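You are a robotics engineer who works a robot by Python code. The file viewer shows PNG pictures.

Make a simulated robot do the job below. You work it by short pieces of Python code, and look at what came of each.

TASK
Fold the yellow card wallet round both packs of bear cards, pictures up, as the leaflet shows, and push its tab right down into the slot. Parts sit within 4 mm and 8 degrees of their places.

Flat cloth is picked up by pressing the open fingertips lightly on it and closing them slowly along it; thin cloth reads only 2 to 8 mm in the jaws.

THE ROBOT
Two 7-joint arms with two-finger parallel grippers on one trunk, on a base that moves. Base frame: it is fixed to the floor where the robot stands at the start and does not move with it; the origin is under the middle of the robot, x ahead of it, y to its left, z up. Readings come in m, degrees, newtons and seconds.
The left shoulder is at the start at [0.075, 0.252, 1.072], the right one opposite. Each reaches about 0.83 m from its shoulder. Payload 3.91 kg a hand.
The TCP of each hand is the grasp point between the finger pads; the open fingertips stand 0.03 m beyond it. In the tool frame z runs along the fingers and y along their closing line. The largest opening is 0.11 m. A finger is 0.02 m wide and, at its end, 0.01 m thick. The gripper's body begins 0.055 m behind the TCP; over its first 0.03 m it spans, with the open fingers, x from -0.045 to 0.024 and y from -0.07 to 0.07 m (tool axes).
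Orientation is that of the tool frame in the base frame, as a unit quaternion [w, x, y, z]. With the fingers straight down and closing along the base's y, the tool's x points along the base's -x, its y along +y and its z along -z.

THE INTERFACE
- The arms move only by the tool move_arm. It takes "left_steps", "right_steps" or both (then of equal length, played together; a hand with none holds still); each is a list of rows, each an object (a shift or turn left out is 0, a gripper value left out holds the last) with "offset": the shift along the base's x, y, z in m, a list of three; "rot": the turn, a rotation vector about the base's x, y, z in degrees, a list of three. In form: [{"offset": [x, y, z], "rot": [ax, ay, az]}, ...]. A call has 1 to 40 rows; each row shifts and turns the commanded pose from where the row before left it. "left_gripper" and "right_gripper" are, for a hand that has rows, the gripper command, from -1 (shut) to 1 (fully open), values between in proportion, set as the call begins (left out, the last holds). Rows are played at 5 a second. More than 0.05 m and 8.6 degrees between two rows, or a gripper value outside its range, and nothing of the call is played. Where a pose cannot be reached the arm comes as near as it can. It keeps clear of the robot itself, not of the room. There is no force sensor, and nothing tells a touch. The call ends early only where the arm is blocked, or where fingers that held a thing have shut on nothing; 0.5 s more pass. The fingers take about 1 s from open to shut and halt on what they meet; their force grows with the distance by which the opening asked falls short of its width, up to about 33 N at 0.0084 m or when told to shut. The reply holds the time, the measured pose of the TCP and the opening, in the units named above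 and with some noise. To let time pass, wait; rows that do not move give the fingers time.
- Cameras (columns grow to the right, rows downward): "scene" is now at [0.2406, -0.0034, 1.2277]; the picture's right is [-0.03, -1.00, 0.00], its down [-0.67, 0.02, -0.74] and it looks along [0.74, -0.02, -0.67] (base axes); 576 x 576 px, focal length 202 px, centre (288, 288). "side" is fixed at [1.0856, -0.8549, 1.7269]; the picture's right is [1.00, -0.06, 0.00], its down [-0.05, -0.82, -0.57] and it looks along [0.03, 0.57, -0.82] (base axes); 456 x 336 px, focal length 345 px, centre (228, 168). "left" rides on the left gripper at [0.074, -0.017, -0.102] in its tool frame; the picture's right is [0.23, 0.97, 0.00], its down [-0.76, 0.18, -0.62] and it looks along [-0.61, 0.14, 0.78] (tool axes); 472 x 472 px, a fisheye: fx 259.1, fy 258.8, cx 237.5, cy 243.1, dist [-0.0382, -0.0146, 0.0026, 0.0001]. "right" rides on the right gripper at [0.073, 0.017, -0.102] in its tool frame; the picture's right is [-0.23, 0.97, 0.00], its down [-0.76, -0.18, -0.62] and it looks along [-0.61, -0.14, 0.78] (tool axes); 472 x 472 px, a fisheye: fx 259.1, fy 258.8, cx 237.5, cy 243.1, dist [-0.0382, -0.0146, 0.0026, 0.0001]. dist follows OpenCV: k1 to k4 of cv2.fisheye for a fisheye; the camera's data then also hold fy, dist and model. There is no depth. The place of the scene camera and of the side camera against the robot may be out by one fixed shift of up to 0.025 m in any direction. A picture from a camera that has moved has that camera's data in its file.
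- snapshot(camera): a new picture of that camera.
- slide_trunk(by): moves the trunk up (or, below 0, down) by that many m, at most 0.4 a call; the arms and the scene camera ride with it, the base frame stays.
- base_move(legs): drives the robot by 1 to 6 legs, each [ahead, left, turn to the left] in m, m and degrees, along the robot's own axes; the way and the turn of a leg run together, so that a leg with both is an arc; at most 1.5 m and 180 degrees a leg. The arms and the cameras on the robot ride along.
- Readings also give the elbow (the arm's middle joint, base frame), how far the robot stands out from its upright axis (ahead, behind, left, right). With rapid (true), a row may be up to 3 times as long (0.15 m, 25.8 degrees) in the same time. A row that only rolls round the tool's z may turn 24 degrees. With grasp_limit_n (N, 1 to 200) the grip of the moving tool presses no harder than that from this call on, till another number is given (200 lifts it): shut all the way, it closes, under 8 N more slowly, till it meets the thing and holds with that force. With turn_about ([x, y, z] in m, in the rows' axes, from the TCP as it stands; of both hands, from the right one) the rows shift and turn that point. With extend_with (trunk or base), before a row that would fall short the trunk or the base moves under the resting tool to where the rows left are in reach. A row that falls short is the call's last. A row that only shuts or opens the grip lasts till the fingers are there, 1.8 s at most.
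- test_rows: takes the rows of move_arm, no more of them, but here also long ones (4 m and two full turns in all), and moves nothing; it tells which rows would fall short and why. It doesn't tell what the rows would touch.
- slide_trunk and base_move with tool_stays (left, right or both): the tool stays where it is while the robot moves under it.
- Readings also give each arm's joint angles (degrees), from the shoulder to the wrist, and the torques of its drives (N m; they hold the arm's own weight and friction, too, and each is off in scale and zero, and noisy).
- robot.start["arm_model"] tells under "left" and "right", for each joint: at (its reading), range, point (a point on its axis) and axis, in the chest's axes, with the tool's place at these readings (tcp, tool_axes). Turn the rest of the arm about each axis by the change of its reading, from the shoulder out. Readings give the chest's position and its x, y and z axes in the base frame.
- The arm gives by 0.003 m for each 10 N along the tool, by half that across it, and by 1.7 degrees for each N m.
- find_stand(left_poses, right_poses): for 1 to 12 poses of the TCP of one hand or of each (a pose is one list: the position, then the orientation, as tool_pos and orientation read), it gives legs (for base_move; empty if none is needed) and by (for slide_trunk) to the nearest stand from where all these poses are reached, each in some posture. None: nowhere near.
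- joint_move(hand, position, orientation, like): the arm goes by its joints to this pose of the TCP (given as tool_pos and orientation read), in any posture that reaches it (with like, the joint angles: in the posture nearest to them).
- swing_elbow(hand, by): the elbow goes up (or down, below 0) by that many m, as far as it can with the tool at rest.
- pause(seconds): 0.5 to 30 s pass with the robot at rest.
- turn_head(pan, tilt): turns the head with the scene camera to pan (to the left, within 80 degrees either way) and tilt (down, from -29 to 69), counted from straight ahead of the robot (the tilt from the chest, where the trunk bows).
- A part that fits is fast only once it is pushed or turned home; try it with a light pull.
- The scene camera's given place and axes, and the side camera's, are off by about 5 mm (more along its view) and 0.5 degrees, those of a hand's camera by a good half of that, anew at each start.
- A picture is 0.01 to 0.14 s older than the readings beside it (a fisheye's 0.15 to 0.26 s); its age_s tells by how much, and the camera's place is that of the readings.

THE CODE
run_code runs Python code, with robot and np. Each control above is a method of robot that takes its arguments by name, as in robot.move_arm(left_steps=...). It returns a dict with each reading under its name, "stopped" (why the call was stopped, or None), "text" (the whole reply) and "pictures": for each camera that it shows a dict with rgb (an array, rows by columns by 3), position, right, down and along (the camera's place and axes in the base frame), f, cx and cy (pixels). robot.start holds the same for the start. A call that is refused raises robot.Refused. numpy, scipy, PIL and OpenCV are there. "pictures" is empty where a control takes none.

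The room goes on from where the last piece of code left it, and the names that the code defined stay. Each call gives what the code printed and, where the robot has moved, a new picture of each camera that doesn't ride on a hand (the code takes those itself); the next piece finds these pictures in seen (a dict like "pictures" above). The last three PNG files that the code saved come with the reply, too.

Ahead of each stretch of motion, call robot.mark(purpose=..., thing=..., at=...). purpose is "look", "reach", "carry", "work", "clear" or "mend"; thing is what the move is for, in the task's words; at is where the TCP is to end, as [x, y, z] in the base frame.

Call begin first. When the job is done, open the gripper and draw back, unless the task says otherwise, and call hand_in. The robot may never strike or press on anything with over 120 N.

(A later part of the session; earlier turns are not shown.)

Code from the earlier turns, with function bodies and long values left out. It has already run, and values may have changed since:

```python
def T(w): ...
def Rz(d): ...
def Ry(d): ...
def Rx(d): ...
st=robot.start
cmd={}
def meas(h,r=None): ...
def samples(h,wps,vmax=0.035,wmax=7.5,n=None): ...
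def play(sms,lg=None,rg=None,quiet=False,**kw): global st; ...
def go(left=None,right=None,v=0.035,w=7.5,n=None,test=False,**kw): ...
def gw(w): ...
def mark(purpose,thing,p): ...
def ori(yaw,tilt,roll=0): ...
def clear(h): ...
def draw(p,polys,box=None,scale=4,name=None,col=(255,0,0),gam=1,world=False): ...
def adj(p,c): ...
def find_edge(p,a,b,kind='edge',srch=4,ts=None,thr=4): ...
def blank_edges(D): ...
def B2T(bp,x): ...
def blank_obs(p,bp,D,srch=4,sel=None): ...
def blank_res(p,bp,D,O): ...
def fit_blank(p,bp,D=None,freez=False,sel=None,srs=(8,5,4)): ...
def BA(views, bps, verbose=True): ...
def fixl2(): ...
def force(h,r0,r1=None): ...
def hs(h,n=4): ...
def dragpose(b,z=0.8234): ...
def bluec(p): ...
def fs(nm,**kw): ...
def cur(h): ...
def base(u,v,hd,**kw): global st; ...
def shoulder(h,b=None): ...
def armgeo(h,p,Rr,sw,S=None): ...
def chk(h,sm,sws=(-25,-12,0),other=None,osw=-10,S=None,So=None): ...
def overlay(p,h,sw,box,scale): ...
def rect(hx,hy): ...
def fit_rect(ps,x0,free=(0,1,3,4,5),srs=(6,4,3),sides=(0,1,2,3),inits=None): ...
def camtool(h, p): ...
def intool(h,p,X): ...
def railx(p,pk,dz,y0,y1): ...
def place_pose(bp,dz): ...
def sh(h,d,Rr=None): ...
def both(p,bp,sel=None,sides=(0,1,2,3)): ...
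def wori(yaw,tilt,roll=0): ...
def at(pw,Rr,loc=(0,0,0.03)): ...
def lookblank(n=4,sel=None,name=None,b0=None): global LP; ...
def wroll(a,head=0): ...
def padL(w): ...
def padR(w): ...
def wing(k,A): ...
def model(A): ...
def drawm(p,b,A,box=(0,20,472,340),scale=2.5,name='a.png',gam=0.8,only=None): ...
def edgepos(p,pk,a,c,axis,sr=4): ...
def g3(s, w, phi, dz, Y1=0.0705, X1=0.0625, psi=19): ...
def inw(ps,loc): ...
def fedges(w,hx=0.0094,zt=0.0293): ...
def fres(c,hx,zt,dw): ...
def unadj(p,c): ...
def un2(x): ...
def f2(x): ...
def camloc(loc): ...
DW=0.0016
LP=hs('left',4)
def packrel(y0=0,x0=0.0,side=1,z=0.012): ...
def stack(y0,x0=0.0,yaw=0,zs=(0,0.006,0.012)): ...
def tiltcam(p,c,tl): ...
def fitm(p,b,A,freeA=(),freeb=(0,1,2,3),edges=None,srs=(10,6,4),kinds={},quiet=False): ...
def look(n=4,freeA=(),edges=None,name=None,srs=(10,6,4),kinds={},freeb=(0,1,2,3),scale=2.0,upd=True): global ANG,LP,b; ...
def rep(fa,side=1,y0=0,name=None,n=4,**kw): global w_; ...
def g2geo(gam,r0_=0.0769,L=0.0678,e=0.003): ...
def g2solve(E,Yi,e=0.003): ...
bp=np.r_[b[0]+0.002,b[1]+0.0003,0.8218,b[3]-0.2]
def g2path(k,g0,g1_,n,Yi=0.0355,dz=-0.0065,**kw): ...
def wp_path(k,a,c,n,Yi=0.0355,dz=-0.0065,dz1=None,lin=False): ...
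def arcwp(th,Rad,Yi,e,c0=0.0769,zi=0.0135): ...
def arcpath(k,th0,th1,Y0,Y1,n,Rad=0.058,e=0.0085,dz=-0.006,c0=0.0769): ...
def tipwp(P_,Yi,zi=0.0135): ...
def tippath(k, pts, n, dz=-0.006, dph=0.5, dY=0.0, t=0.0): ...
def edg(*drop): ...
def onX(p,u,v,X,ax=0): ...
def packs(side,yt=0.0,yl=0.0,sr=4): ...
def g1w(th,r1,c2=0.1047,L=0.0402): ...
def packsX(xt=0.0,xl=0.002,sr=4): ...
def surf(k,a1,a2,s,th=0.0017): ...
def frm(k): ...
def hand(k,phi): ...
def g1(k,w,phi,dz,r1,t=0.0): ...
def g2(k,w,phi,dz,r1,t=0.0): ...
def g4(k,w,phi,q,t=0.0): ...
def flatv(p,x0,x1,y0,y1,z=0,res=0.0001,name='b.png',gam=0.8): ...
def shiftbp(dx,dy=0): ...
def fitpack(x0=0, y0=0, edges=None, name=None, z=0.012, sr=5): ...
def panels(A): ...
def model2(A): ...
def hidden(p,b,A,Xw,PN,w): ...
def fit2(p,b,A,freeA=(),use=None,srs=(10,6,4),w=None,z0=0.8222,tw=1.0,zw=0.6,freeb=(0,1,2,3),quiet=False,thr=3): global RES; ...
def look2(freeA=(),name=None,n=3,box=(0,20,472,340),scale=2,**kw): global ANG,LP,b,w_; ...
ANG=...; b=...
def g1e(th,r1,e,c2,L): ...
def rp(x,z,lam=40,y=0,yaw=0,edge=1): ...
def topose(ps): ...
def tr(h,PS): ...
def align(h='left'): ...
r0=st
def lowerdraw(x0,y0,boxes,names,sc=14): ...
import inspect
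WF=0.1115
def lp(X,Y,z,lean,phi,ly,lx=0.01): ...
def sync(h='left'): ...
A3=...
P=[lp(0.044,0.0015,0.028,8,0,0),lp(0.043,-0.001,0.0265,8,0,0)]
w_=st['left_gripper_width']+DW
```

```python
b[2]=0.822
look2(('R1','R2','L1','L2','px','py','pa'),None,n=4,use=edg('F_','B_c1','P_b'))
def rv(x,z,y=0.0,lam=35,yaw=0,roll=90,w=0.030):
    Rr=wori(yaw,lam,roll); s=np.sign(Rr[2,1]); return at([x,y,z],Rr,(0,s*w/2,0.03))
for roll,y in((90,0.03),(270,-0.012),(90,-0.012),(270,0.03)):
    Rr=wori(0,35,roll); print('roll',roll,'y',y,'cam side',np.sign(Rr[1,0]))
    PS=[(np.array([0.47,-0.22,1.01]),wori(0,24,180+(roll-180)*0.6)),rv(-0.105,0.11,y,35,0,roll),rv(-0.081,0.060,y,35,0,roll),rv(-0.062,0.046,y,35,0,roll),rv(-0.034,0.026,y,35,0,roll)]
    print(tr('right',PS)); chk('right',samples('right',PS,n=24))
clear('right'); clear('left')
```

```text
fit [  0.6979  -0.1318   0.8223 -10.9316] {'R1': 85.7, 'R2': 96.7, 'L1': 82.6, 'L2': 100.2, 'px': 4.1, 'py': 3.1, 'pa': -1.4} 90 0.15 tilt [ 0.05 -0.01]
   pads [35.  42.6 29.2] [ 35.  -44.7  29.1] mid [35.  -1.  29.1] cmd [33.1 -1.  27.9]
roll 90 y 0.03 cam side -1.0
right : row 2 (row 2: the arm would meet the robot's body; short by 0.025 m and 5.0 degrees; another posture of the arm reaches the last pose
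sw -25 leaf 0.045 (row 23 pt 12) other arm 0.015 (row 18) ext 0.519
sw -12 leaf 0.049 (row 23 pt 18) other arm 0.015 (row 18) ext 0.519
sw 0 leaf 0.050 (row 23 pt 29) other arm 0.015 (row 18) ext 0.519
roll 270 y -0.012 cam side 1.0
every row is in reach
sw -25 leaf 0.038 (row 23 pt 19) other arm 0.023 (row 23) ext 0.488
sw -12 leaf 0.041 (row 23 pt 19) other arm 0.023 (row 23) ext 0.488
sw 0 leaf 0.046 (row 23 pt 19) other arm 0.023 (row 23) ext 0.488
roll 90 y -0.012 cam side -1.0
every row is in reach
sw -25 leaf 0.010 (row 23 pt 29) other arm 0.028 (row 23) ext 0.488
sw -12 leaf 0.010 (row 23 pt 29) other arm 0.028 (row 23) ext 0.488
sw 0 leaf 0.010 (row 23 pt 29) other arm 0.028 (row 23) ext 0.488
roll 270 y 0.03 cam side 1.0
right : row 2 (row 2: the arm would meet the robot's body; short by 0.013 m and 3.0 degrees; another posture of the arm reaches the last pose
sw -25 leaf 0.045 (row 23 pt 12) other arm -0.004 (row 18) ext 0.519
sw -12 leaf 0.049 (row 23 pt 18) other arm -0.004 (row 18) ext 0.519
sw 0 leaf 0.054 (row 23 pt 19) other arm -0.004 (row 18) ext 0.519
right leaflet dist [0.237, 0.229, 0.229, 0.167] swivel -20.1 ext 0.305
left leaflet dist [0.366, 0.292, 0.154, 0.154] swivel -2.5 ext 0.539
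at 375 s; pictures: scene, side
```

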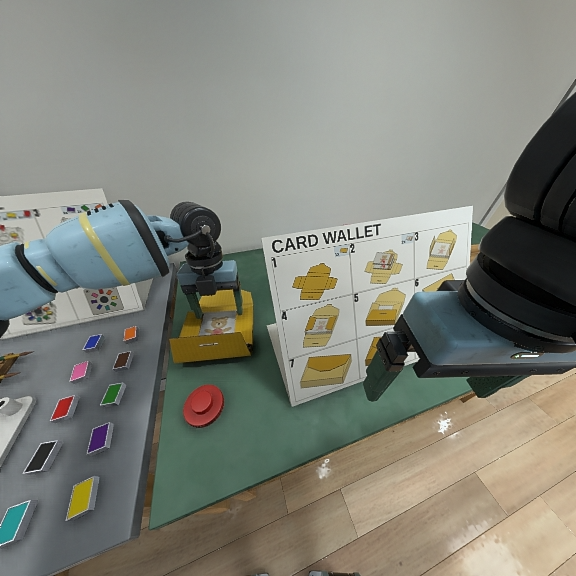

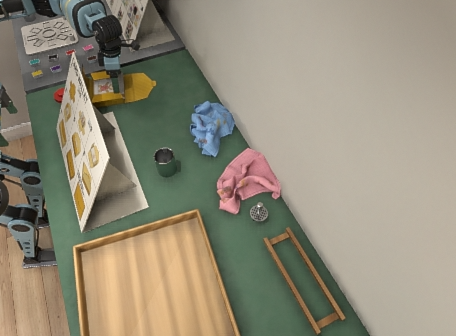

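```python
bp[3]=b[3]; align()
YR=-0.012
def rv(x,z,y=None,lam=35,yaw=0,roll=270,w=0.030):
    Rr=wori(yaw,lam,roll); s=np.sign(Rr[2,1]); return at([x,YR if y is None else y,z],Rr,(0,s*w/2,0.03))
PS=[(np.array([0.47,-0.22,1.01]),wori(0,24,234)),rv(-0.108,0.11),rv(-0.086,0.064)]
PL=[lp(0.045,0.0,0.021,8,1.2,0)]
print(tr('right',PS))
mark('reach','front flap of the card wallet',PS[-1][0])
go(left=PL,right=PS,rg=gw(0.030-DW))
clear('right')
r0r=st
pr=hs('right',4)
draw(pr,[B2T(b,np.array(v)) for n_,v in model2(ANG).items() if n_[0]!='P'],None,2,'a.png',gam=0.75)
```

```text
shift [1.9 0.1 1.2]
every row is in reach
stopped: None clock 378.2
left T [ 0.7373 -0.1384  0.874 ] z [-0.141  0.01  -0.99 ] y [-0.188 -0.982  0.017] w 0.0853 elb [0.61  0.126 1.065]
   q [115.9, 27.5, -87.4, 77.2, -86.9, 93.3, 54.8] tau [17.03, -0.37, 10.12, 1.22, 0.09, 0.07, 0.06]
right T [ 0.5843 -0.1238  0.9022] z [ 0.564 -0.109 -0.818] y [ 0.803 -0.157  0.575] w 0.0285 elb [ 0.472 -0.404  1.109]
   q [124.4, -8.9, -98.5, 102.4, -121.7, 91.0, 18.6] tau [20.53, 1.43, 8.22, 0.3, -0.81, -0.17, -0.18]
   err left [-0.5  1.4  0.1] [ 0.23 -0.    0.1 ]
   err right [ 0.8 -0.9  0.4] [ 0.05 -0.08 -0.09]
right leaflet dist [0.158, 0.132, 0.132, 0.123] swivel 9.0 ext 0.448
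at 378 s; pictures: scene, side, a.png
```

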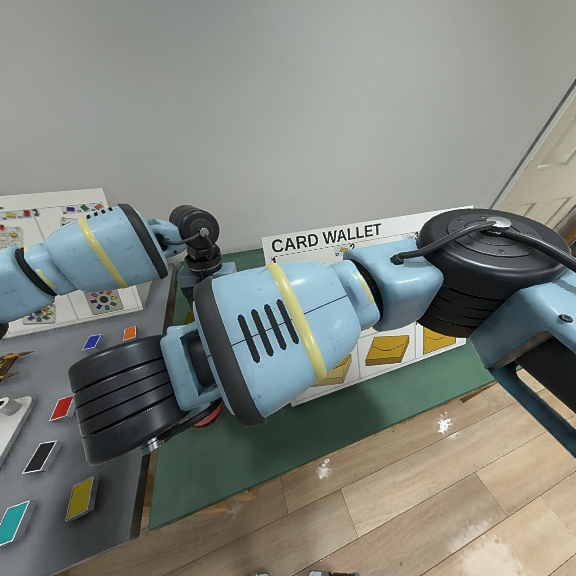

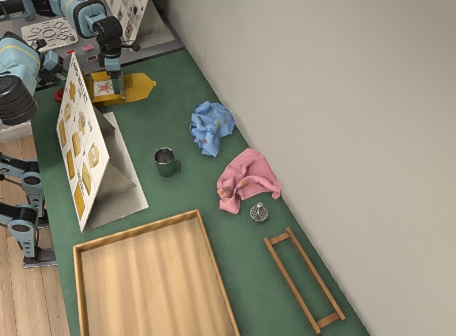

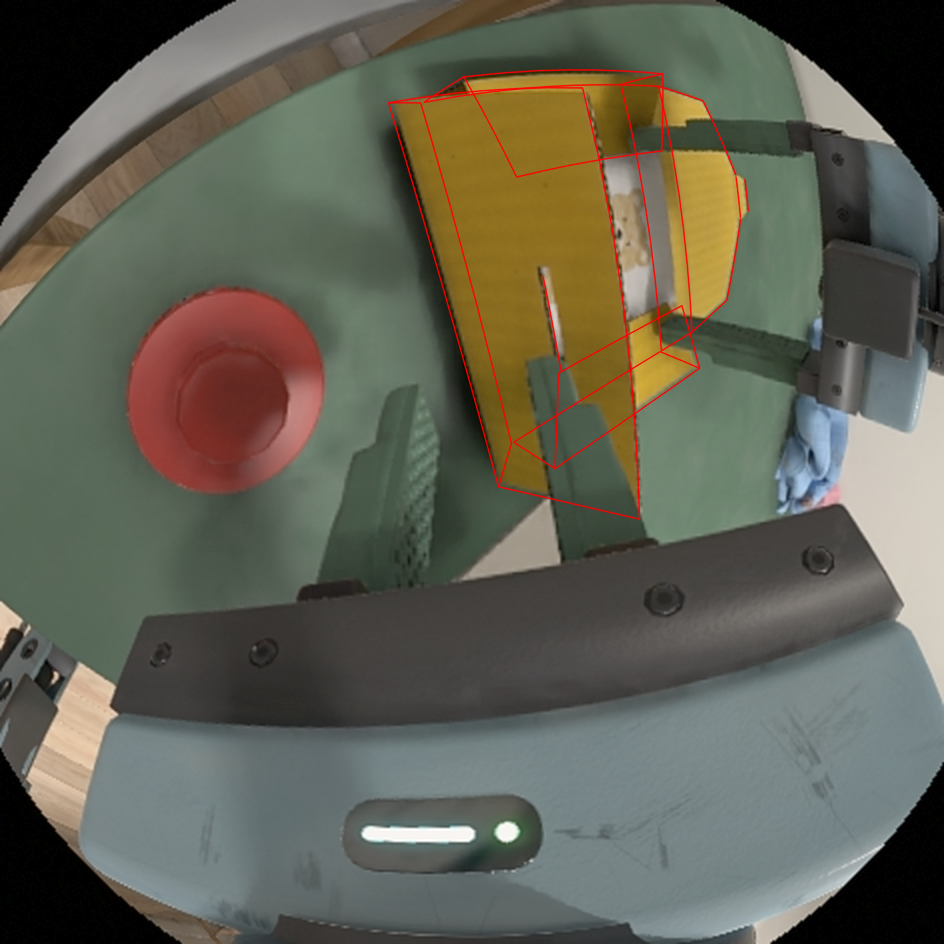

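```python
HAND='left'
def hidden(p,b,A,Xw,PN,w):
    o=(T(p['position'])-b[:3])@Rz(b[3]); d=o-Xw; L=np.linalg.norm(d); d=d/L
    for n,Q in PN.items():
        nr=np.cross(Q[1]-Q[0],Q[2]-Q[1]); nr/=np.linalg.norm(nr); den=d@nr
        if abs(den)<1e-6: continue
        t=(Q[0]-Xw)@nr/den
        if t<0.003 or t>L: continue
        X=Xw+t*d; E=np.roll(Q,-1,0)-Q
        if (np.cross(E,X-Q)@nr/np.linalg.norm(E,axis=1)).min()>-0.002: return True
    for h in('left','right'):
        ot,Rt=camtool(h,p) if h==HAND else meas(h); w=st[h+'_gripper_width']+DW
        S=(B2T(b,Xw+d*np.linspace(0,L-0.03,60)[:,None])-ot)@Rt
        if ((np.abs(S[:,0])<0.013)&(np.abs(np.abs(S[:,1])-w/2-0.008)<0.011)&(S[:,2]<0.034)&(S[:,2]>-0.06)).any(): return True
        if ((S[:,2]<-0.052)&(S[:,0]<0.027)&(np.abs(S[:,1])<0.075)&(S[:,0]>-0.05)).any(): return True
    return False
def lookr(freeA=(),name=None,n=3,box=(120,0,472,330),scale=3,**kw):
    global RP,br,ANG,HAND
    HAND='right'
    try: br,ANG,RP=fit2(hs('right',n),br,ANG,freeA,**kw)
    finally: HAND='left'
    o,Rt=camtool('right',RP); w=st['right_gripper_width']+DW
    print('   right pads',[((o+Rt@np.array([0,s*w/2,0.03])-br[:3])@Rz(br[3])*1000).round(1) for s in(1,-1)],'cmd',inw(cmd['right'],(0,w/2,0.03)))
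    if name: draw(RP,[B2T(br,np.array(v)) for n_,v in model2(ANG).items() if n_[0]!='P'],box,scale,name,gam=0.75)
br=b.copy(); ANG.update(L1=90,L2=106,R1=91,R2=103)
lookr(('F1','F2','L1','L2','R1','R2'),None,use=edg('P_'))
PS=[rv(-0.080,0.054),rv(-0.062,0.046),rv(-0.0508,0.0396),rv(-0.0417,0.0352),rv(-0.0352,0.0325)]
mark('work','front flap of the card wallet',PS[-1][0])
go(right=PS,n=11,quiet=True); clear('right'); print(force('right',r0r))
ANG.update(F1=86,F2=88)
lookr(('F1','F2','L1','L2','R1','R2'),'a.png',use=edg('P_'),srs=(14,10,6,4))
look2(('F1','F2','L1','L2','R1','R2'),'b.png',use=edg('P_'))
```

```text
fit [  0.699   -0.1324   0.8203 -10.9234] {'F1': 43.3, 'F2': 58.9, 'L1': 84.8, 'L2': 108.8, 'R1': 87.5, 'R2': 110.2} 92 0.13 tilt [-0.26 -0.01]
   right pads [array([-85.7, -12.9,  67. ]), array([-110.3,  -13. ,   49.7])] cmd [-86. -12.  64.]
right leaflet dist [0.15, 0.107, 0.094, 0.121] swivel 9.3 ext 0.484
[-1.3 -0.2  0.6]
fit [  0.6988  -0.131    0.8218 -10.7789] {'F1': 82.4, 'F2': 87.8, 'L1': 84.5, 'L2': 68.5, 'R1': 88.3, 'R2': 2269.5} 101 0.14 tilt [-0.28  0.13]
   right pads [array([-35.3, -11.9,  36. ]), array([-60.3, -11.9,  18.6])] cmd [-35.  -12.   32.6]
fit [  0.6972  -0.1313   0.8223 -10.6817] {'F1': 146.0, 'F2': -1.4, 'L1': 84.9, 'L2': -3091.2, 'R1': 87.5, 'R2': 2269.4} 81 0.25 tilt [-0.12  0.18]
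   pads [35.2 42.5 21.8] [ 35.  -44.3  23.6] mid [35.1 -0.9 22.7] cmd [35.1  0.  22.4]
at 381 s; pictures: scene, side, a.png, b.png
```

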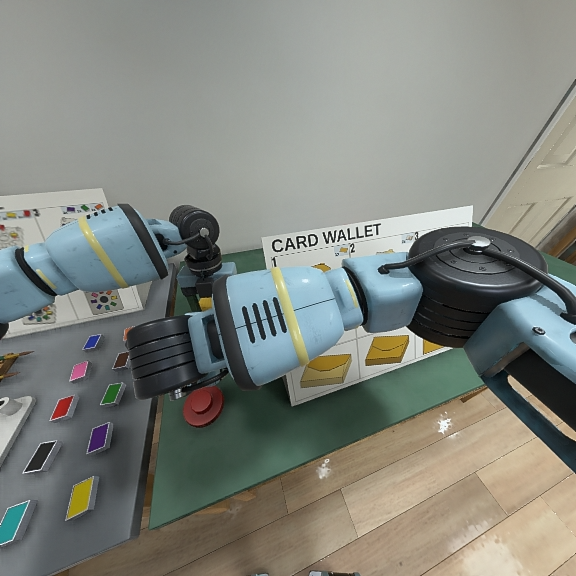

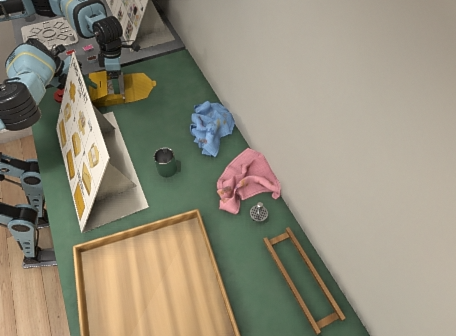

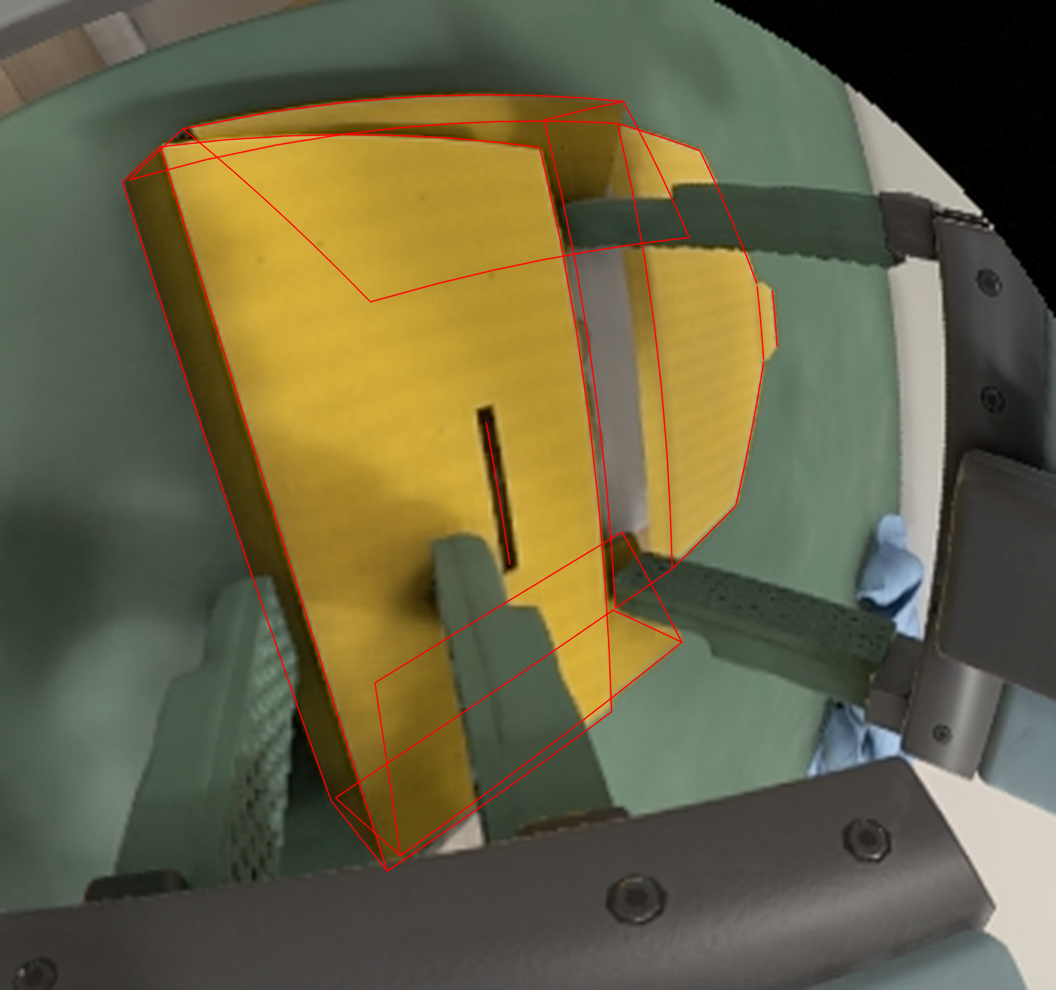

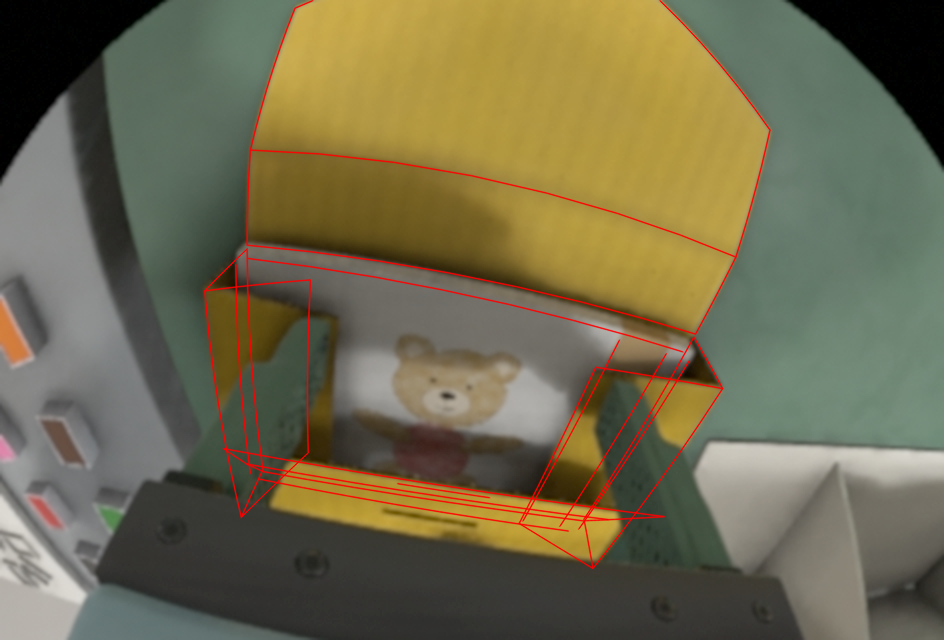

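```python
src=inspect.getsource(fit2).replace("np.repeat((bb[2]-z0)*250*zw,16)]","np.repeat((bb[2]-z0)*250*zw,16),np.repeat([(AA[k]-A0[k])*(10 if k in('px','py') else 0.008) for k in freeA],4)]").replace("A=dict(A); freeb","A=dict(A); A0=dict(A); freeb")
exec(src); FIT2SRC=src
ANG.update(L1=86,L2=108,R1=88,R2=108,F1=89,F2=93)
PS=[rv(-0.0328,0.0280),rv(-0.0338,0.0215)]
go(right=PS,n=4,quiet=True); print(force('right',r0r),inw(meas('right'),(0,0.015,0.03)),inw(cmd['right'],(0,0.015,0.03)))
lookr(('F1','F2','L1','L2','R1','R2'),'a.png',use=edg('P_'),srs=(10,6,4))
look2(('L1','L2','R1','R2'),'b.png',use=edg('P_'))
```

```text
[-1.7 -0.3 12.5] [-35.7 -12.2  28.4] [-33.8 -12.   21.5]
fit [  0.6966  -0.13     0.823  -10.7925] {'F1': 90.3, 'F2': 93.7, 'L1': 84.6, 'L2': 106.9, 'R1': 91.6, 'R2': 105.4} 95 0.15 tilt [-0.27  0.22]
   right pads [array([-32.2, -12. ,  29.3]), array([-57.4, -11.9,  11.4])] cmd [-33.4 -12.   21.8]
fit [  0.6988  -0.1306   0.8225 -10.8501] {'L1': 85.6, 'L2': 112.2, 'R1': 88.6, 'R2': 107.9} 82 0.17 tilt [ 0.05 -0.19]
   pads [33.9 42.3 21.7] [ 33.8 -45.   23.1] mid [33.9 -1.4 22.4] cmd [35.1  0.  22.4]
at 382 s; pictures: scene, side, a.png, b.png
```

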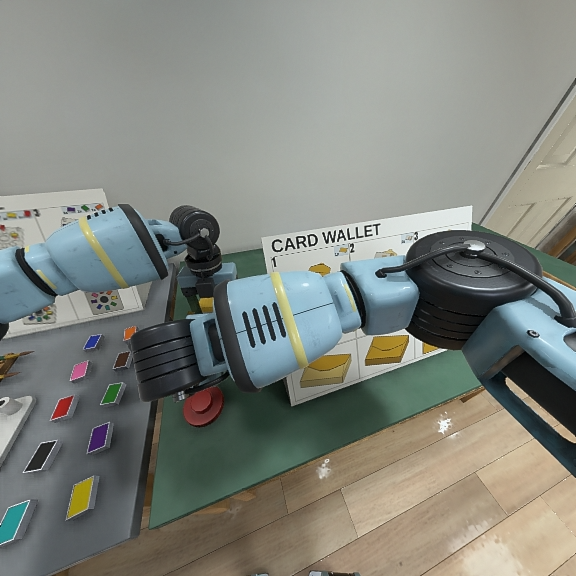

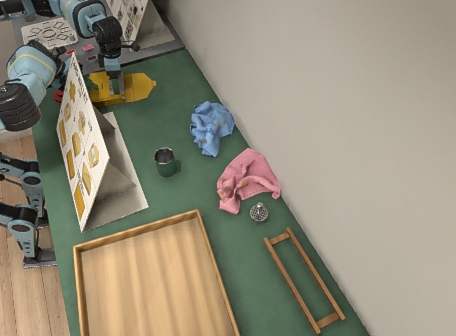

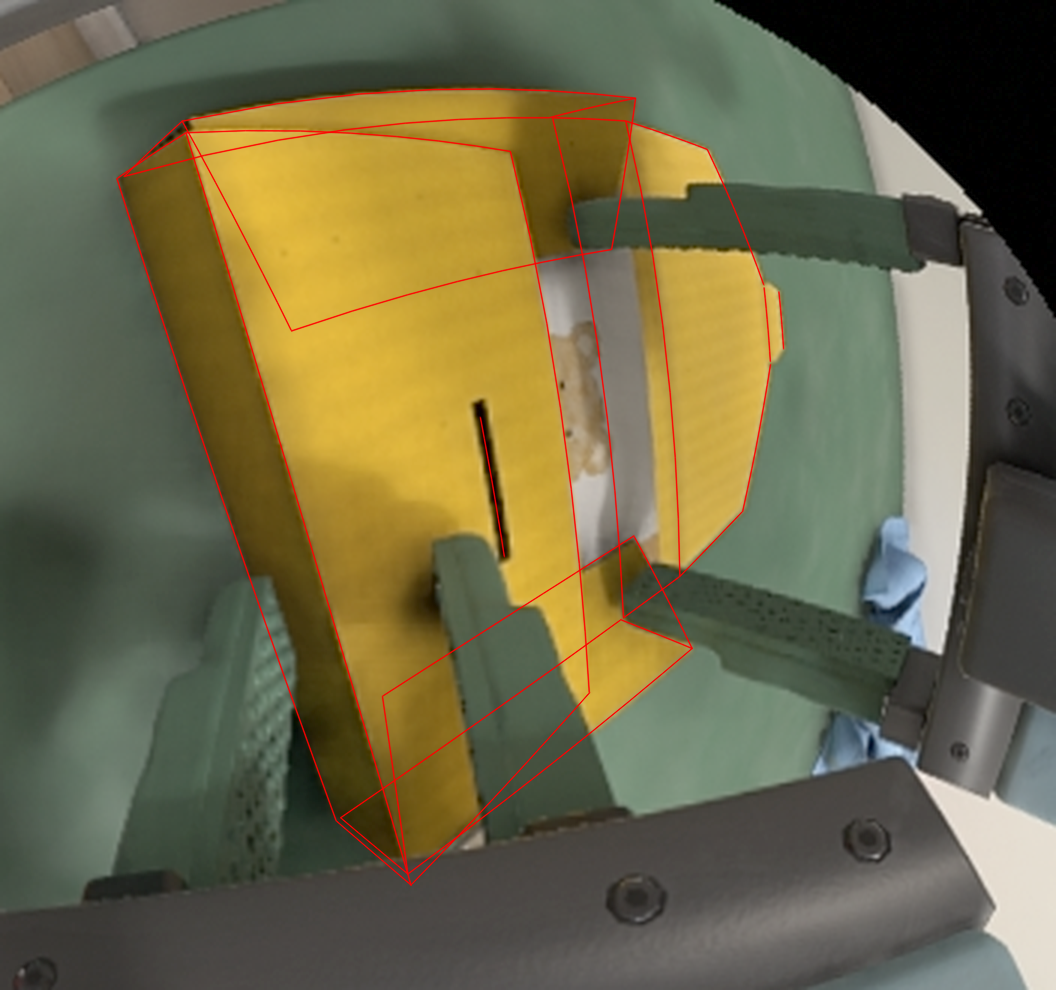

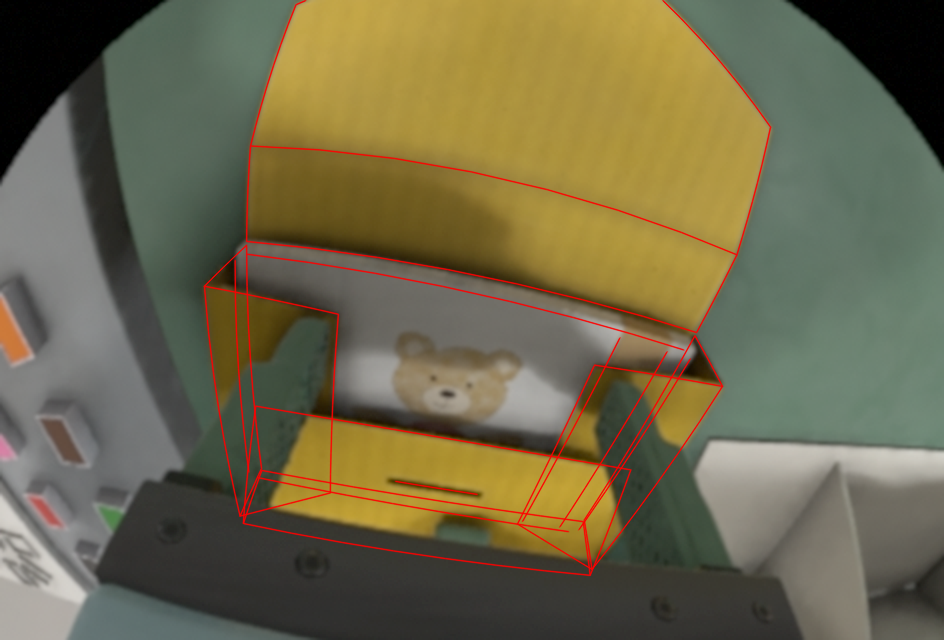

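```python
bp[3]=b[3]; RH=cmd['right']; align()
RH2=(RH[0]+Rz(bp[3])@[-0.0005,0,-0.0033],RH[1])
PL=[lp(0.034,0.0,0.036,6,0,0,0),lp(0.028,0.040,0.037,3,0,0,0),lp(0.027,0.044,0.024,3,0,0,0),lp(0.027,0.0305,0.0235,3,0,0,0)]
mark('work','left side wall of the card wallet',PL[-1][0])
sl=samples('left',PL,n=12); sr=samples('right',[RH2],n=2); sr=sr+[sr[-1]]*10
play({'left':sl,'right':sr},quiet=True); print(force('right',r0r),force('left',r0))
ANG.update(L1=98,L2=82,R1=88,R2=92,F1=90,F2=91,py=0.001)
look2(('L1','L2','R1','R2'),'b.png',use=edg('P_'))
lookr(('F1','F2','L1','L2','R1','R2'),'a.png',use=edg('P_'),srs=(10,6,4))
```

```text
shift [-1.2 -1.4  0. ]
[-0.6 -2.5 22.3] [0.9 7.9 1.9]
fit [  0.6982  -0.1312   0.8209 -11.1396] {'L1': 90.8, 'L2': 102.7, 'R1': 84.6, 'R2': 107.7} 96 0.31 tilt [0.6  0.37]
   pads [25.6 77.2 27.1] [26.1 -9.1 24.6] mid [25.9 34.1 25.8] cmd [27.  30.5 23.5]
fit [  0.6972  -0.1308   0.8227 -11.074 ] {'F1': 90.7, 'F2': 92.8, 'L1': 91.5, 'L2': 105.8, 'R1': 89.8, 'R2': 102.3} 101 0.11 tilt [-0.24  0.07]
   right pads [array([-32. , -12. ,  29.2]), array([-57.1, -12. ,  10.5])] cmd [-35.  -13.4  18.6]
at 385 s; pictures: scene, side, b.png, a.png
```

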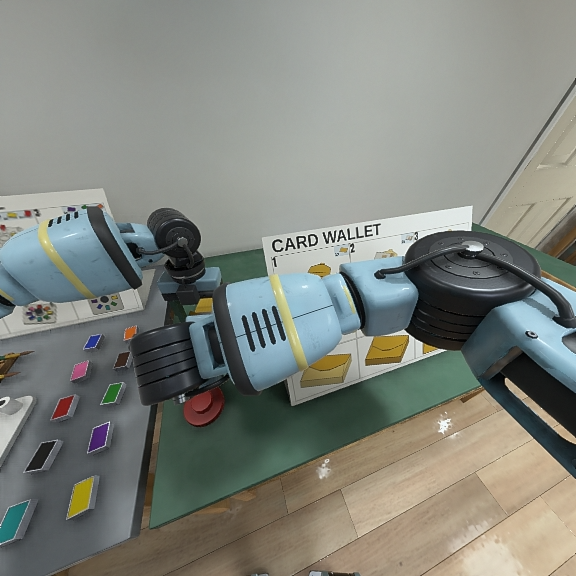

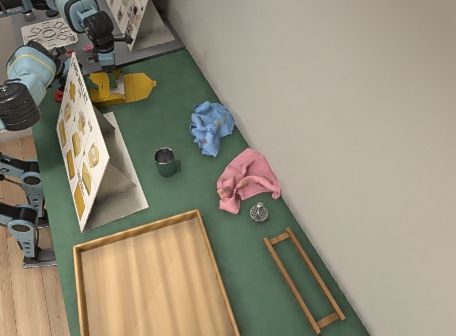

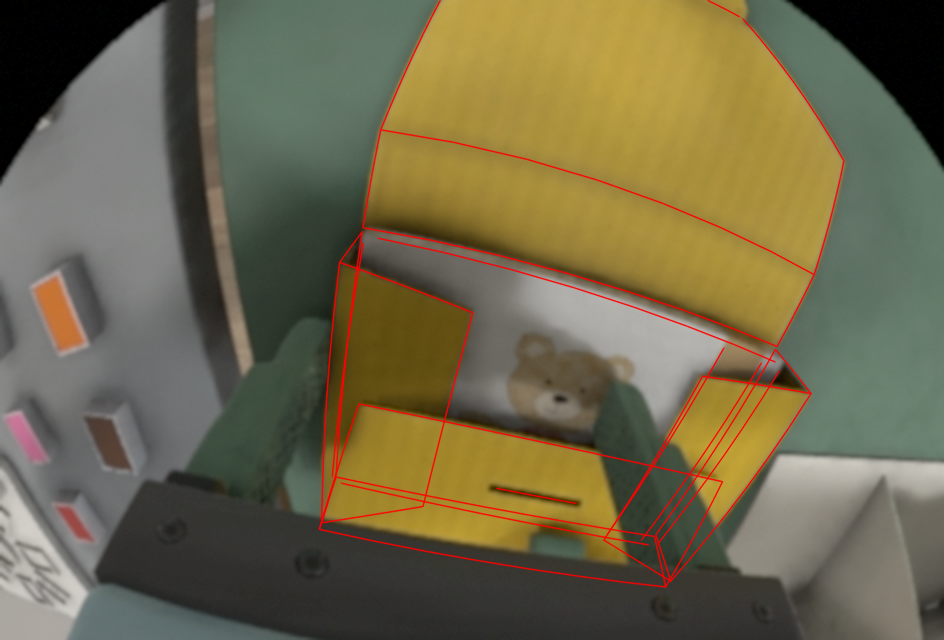

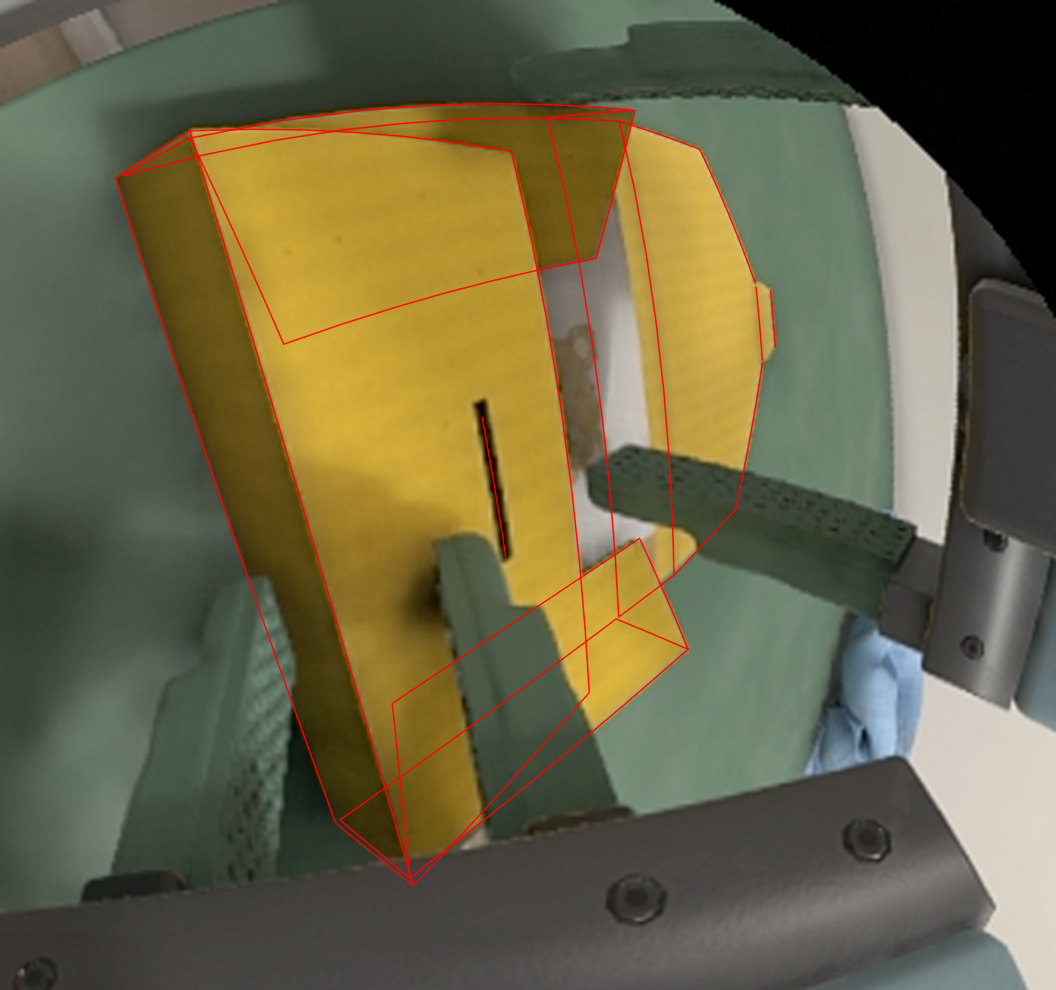

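```python
bp[3]=-11.05
PL=[lp(0.032,0.039,0.026,2,0,0,0),lp(0.072,0.039,0.024,0,0,0,0),lp(0.078,0.012,0.010,0,0,0,0),lp(0.074,0.0,0.0035,0,0,0,0),lp(0.0640,0.0,0.0035,0,0,0,0)]
print(tr('left',PL))
mark('mend','packs of bear cards',PL[-1][0])
go(left=PL,n=11,quiet=True); print(force('right',r0r),force('left',r0))
ANG.update(L1=90,L2=104,px=0.0,py=0.001,pa=0)
look2(('L1','L2','R1','R2','px','py','pa'),'a.png',n=5,use=edg('P_b','B_c1'),box=(90,110,390,320),scale=4)
draw(LP,[],(90,110,390,320),4,'b.png',gam=0.7)
lookr(('F1','F2','L1','L2','R1','R2'),'c.png',use=edg('P_'),srs=(10,6,4))
```

```text
every row is in reach
[ 0.5 -1.2 22.2] [-0.7  0.4  0.3]
fit [  0.6996  -0.1306   0.8216 -11.0259] {'L1': 91.6, 'L2': 107.2, 'R1': 88.0, 'R2': 105.2, 'px': 0.0, 'py': 1.0, 'pa': 0.0} 53 0.14 tilt [-0.4  -0.45]
   pads [63.1 42.9  4. ] [ 62.9 -42.3   4.7] mid [63.   0.3  4.4] cmd [64.   0.   3.5]
fit [  0.6972  -0.1308   0.8232 -11.2079] {'F1': 90.5, 'F2': 93.2, 'L1': 91.5, 'L2': 106.1, 'R1': 90.8, 'R2': 102.2} 102 0.11 tilt [-0.12 -0.13]
   right pads [array([-31.8, -11.9,  28.6]), array([-56.9, -12. ,   9.8])] cmd [-34.9 -13.5  18.6]
at 388 s; pictures: scene, side, a.png, b.png, c.png
```

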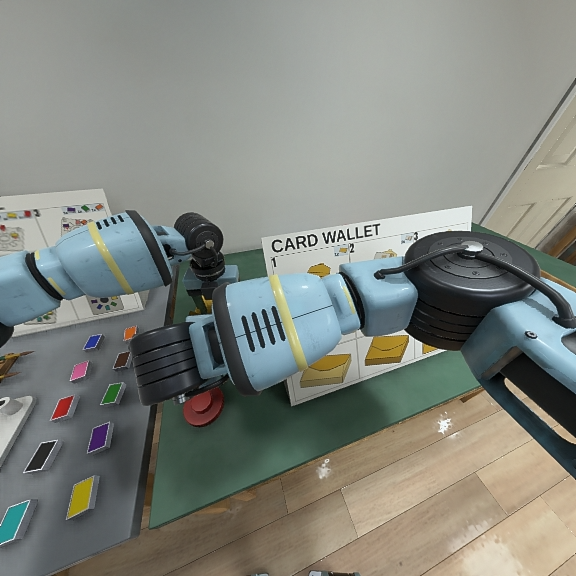

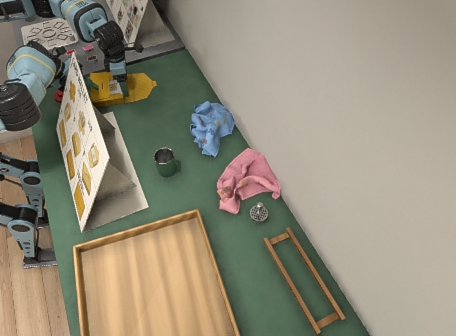

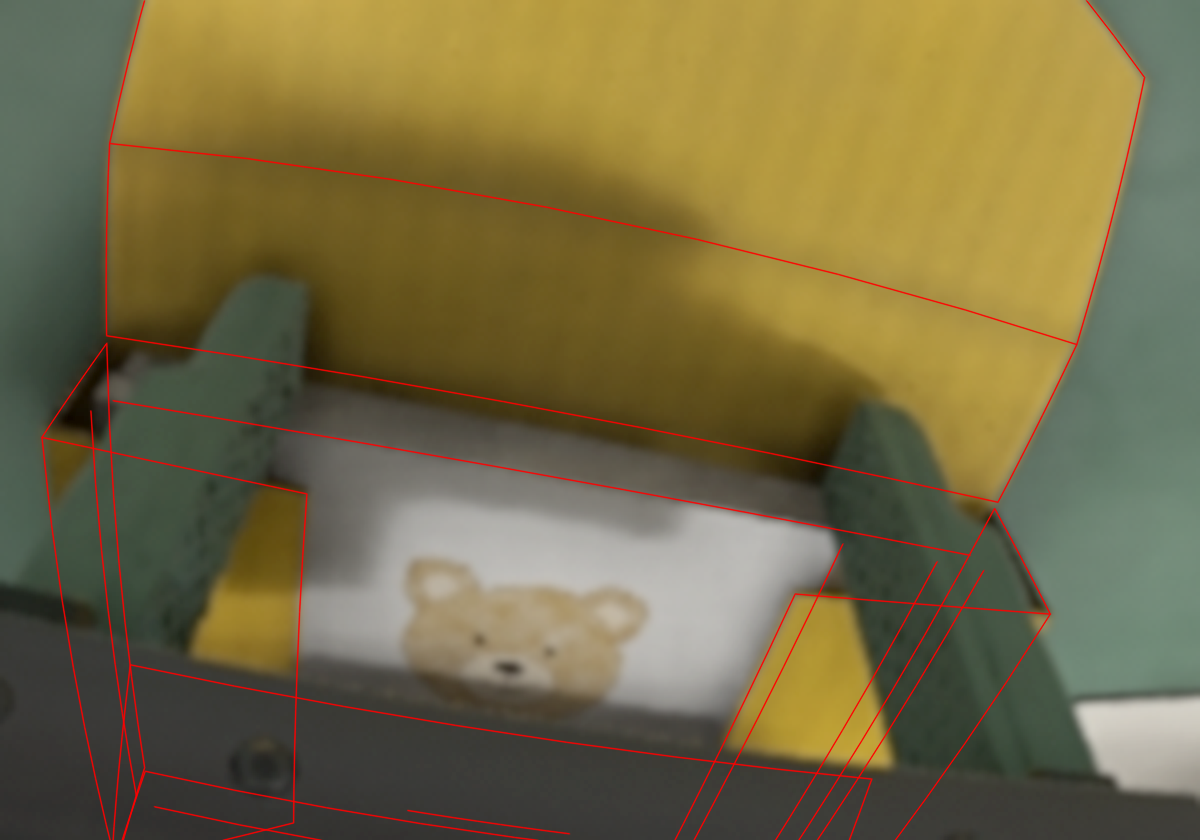

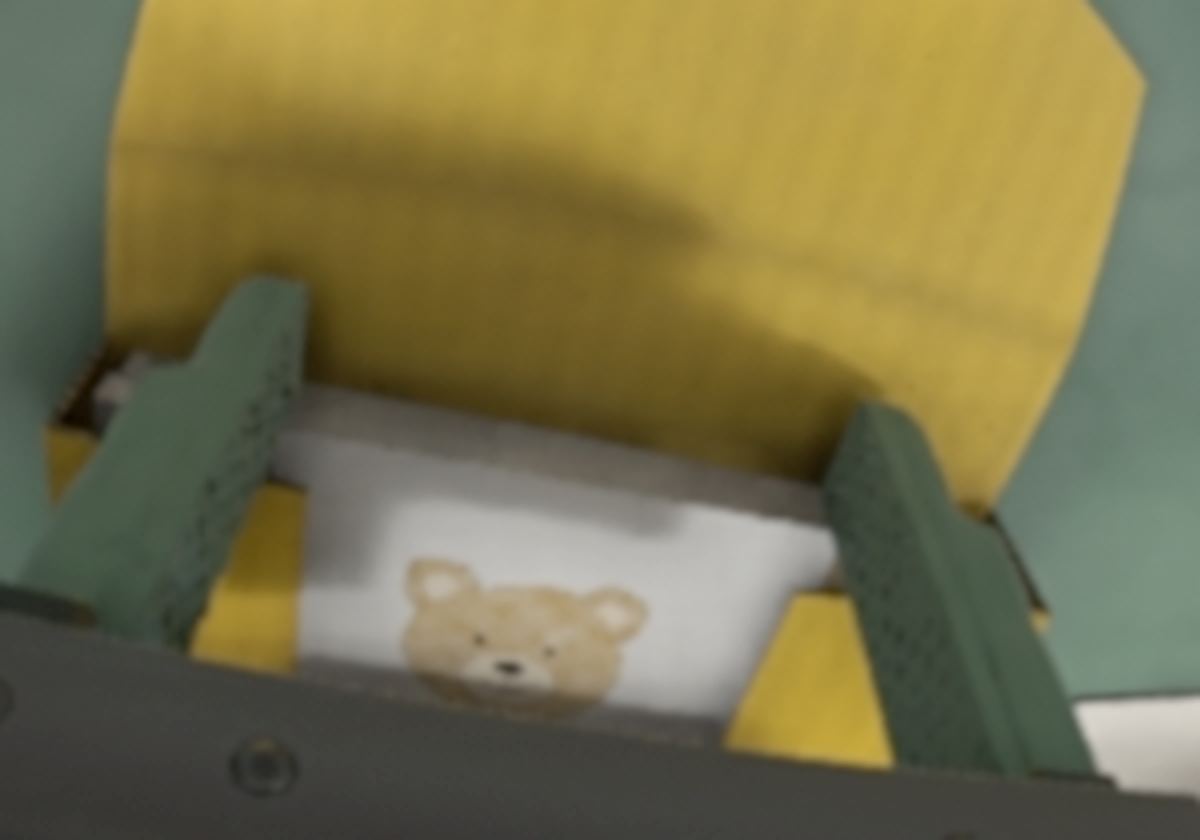

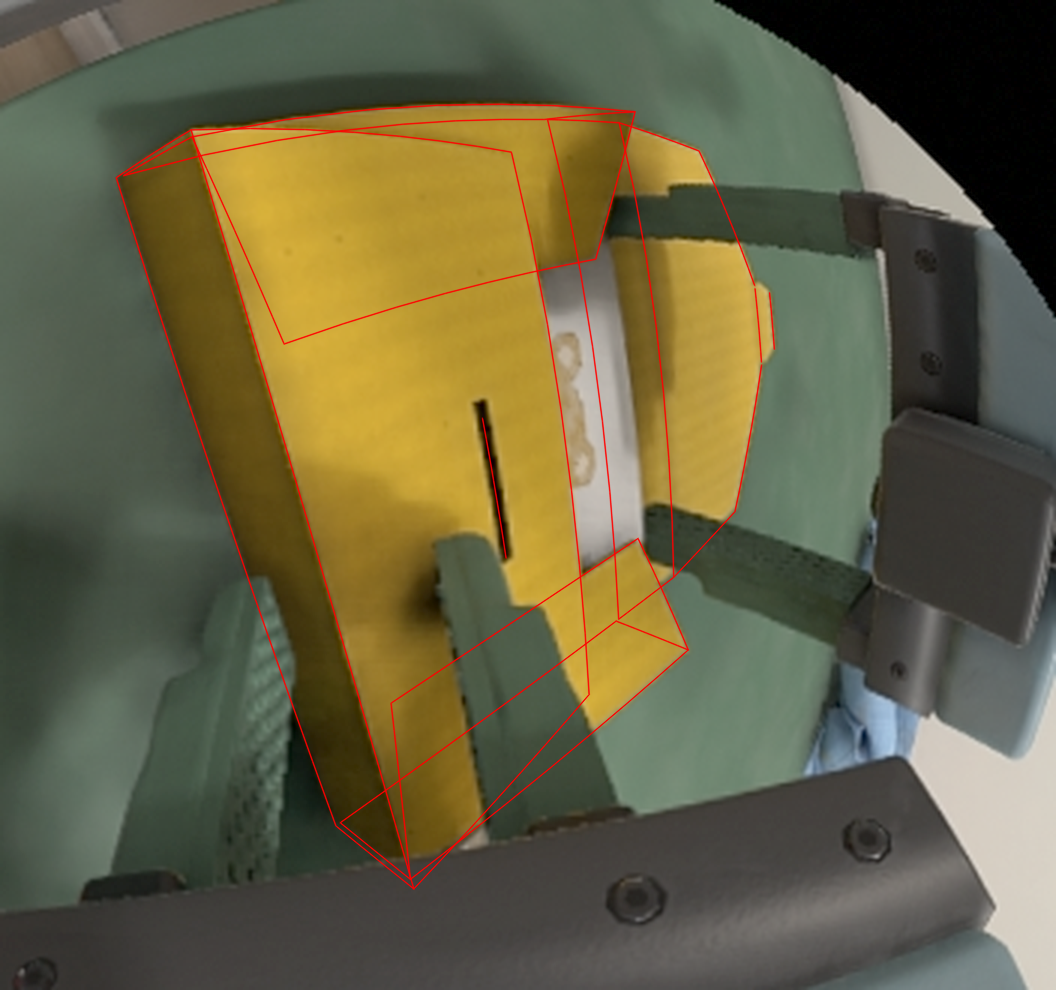

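```python
import linecache
CAM=90; bp[3]=-11.05; align()
pre=[(lambda R:(at([0.085,0,0.010],R)))(wori(12,0))]
for w,ph,r1 in((0.054,-1.6,0.118),(0.040,-2,0.132),(0.03,-2.3,0.142),(0.054,-6,0.118),(0.002,0,0.152),(0.002,-5,0.152)):
    print(w,ph,r1,tr('left',pre+[g1('B',0.054,0,0.012,0.110),g1('B',w,ph,-0.005,r1)]))
print(inw(g1('B',0.054,0,0.012,0.118),(0.074,0,-0.102)),inw(g1('B',0.054,0,0.012,0.118),(0,0.027,0.03)),inw(g1('B',0.054,0,0.012,0.118,0.01),(0,-0.027,0.03)))
```

```text
shift [-1.   0.3  0.9]
0.054 -1.6 0.118 every row is in reach
0.04 -2 0.132 left : row 3 (row 3: the arm is stretched; short by 0.003 m and 0.0 degrees; the last pose is in reach with the trunk moved by -0.05 m
0.03 -2.3 0.142 left : row 3 (row 3: the arm is stretched; short by 0.008 m and 1.0 degrees; the last pose is in reach with the trunk moved by -0.05 m
0.054 -6 0.118 left : row 3 (row 3: the arm is stretched; short by 0.008 m and 2.0 degrees; the last pose is in reach with the trunk moved by -0.05 m
0.002 0 0.152 every row is in reach
0.002 -5 0.152 left : row 3 (row 3: the arm is stretched; short by 0.011 m and 2.0 degrees; the last pose is in reach with the trunk moved by -0.1 m
[155.  74. 144.] [182.  -0.  12.] [128.  10.  12.]
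at 388 s; pictures: scene, side
```

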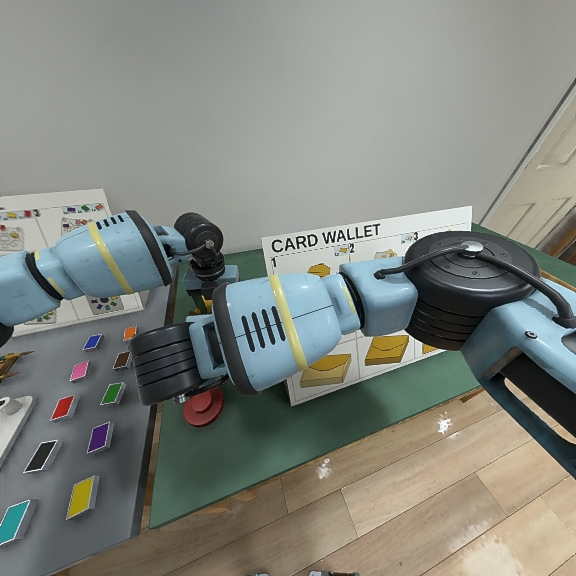

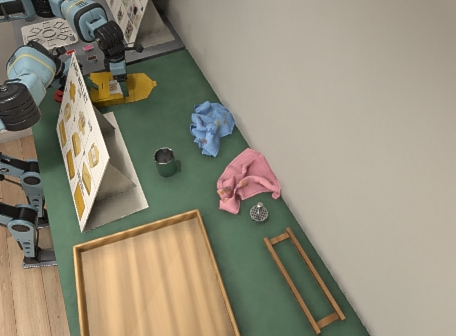

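```python
PL=[at([0.080,0,0.008],wori(6,0)),g1('B',0.066,-0.5,0.008,0.106)]
mark('reach','tab of the card wallet',PL[-1][0])
go(left=PL,w=8.4,lg=gw(0.066-DW),grasp_limit_n=7.5)
r0=st
look2((),'a.png',n=6,use=edg('P_'),box=(100,60,472,330),scale=3)
flatv(LP,0.135,0.195,-0.04,0.04,0,0.00008,'b.png')
```

```text
stopped: None clock 390.9
left T [ 0.8465 -0.1609  0.8584] z [-0.01  -0.003 -1.   ] y [ 0.981 -0.194 -0.009] w 0.0653 elb [0.605 0.027 1.062]
   q [115.6, 10.0, -86.7, 36.8, -94.3, 88.1, 121.5] tau [20.8, -0.05, 7.08, 1.91, 0.0, -0.05, 0.11]
   err left [-1.5  0.  -1. ] [-0.27  0.07 -0.16]
fit [ 0.7    -0.135   0.8235 -9.5191] {} 74 0.3 tilt [ 0.64 -0.23]
   pads [114.8   0.3   8.3] [181.7  -1.7   7.9] mid [148.2  -0.7   8.1] cmd [149.   -0.    7.6]
at 391 s; pictures: scene, side, a.png, b.png
```

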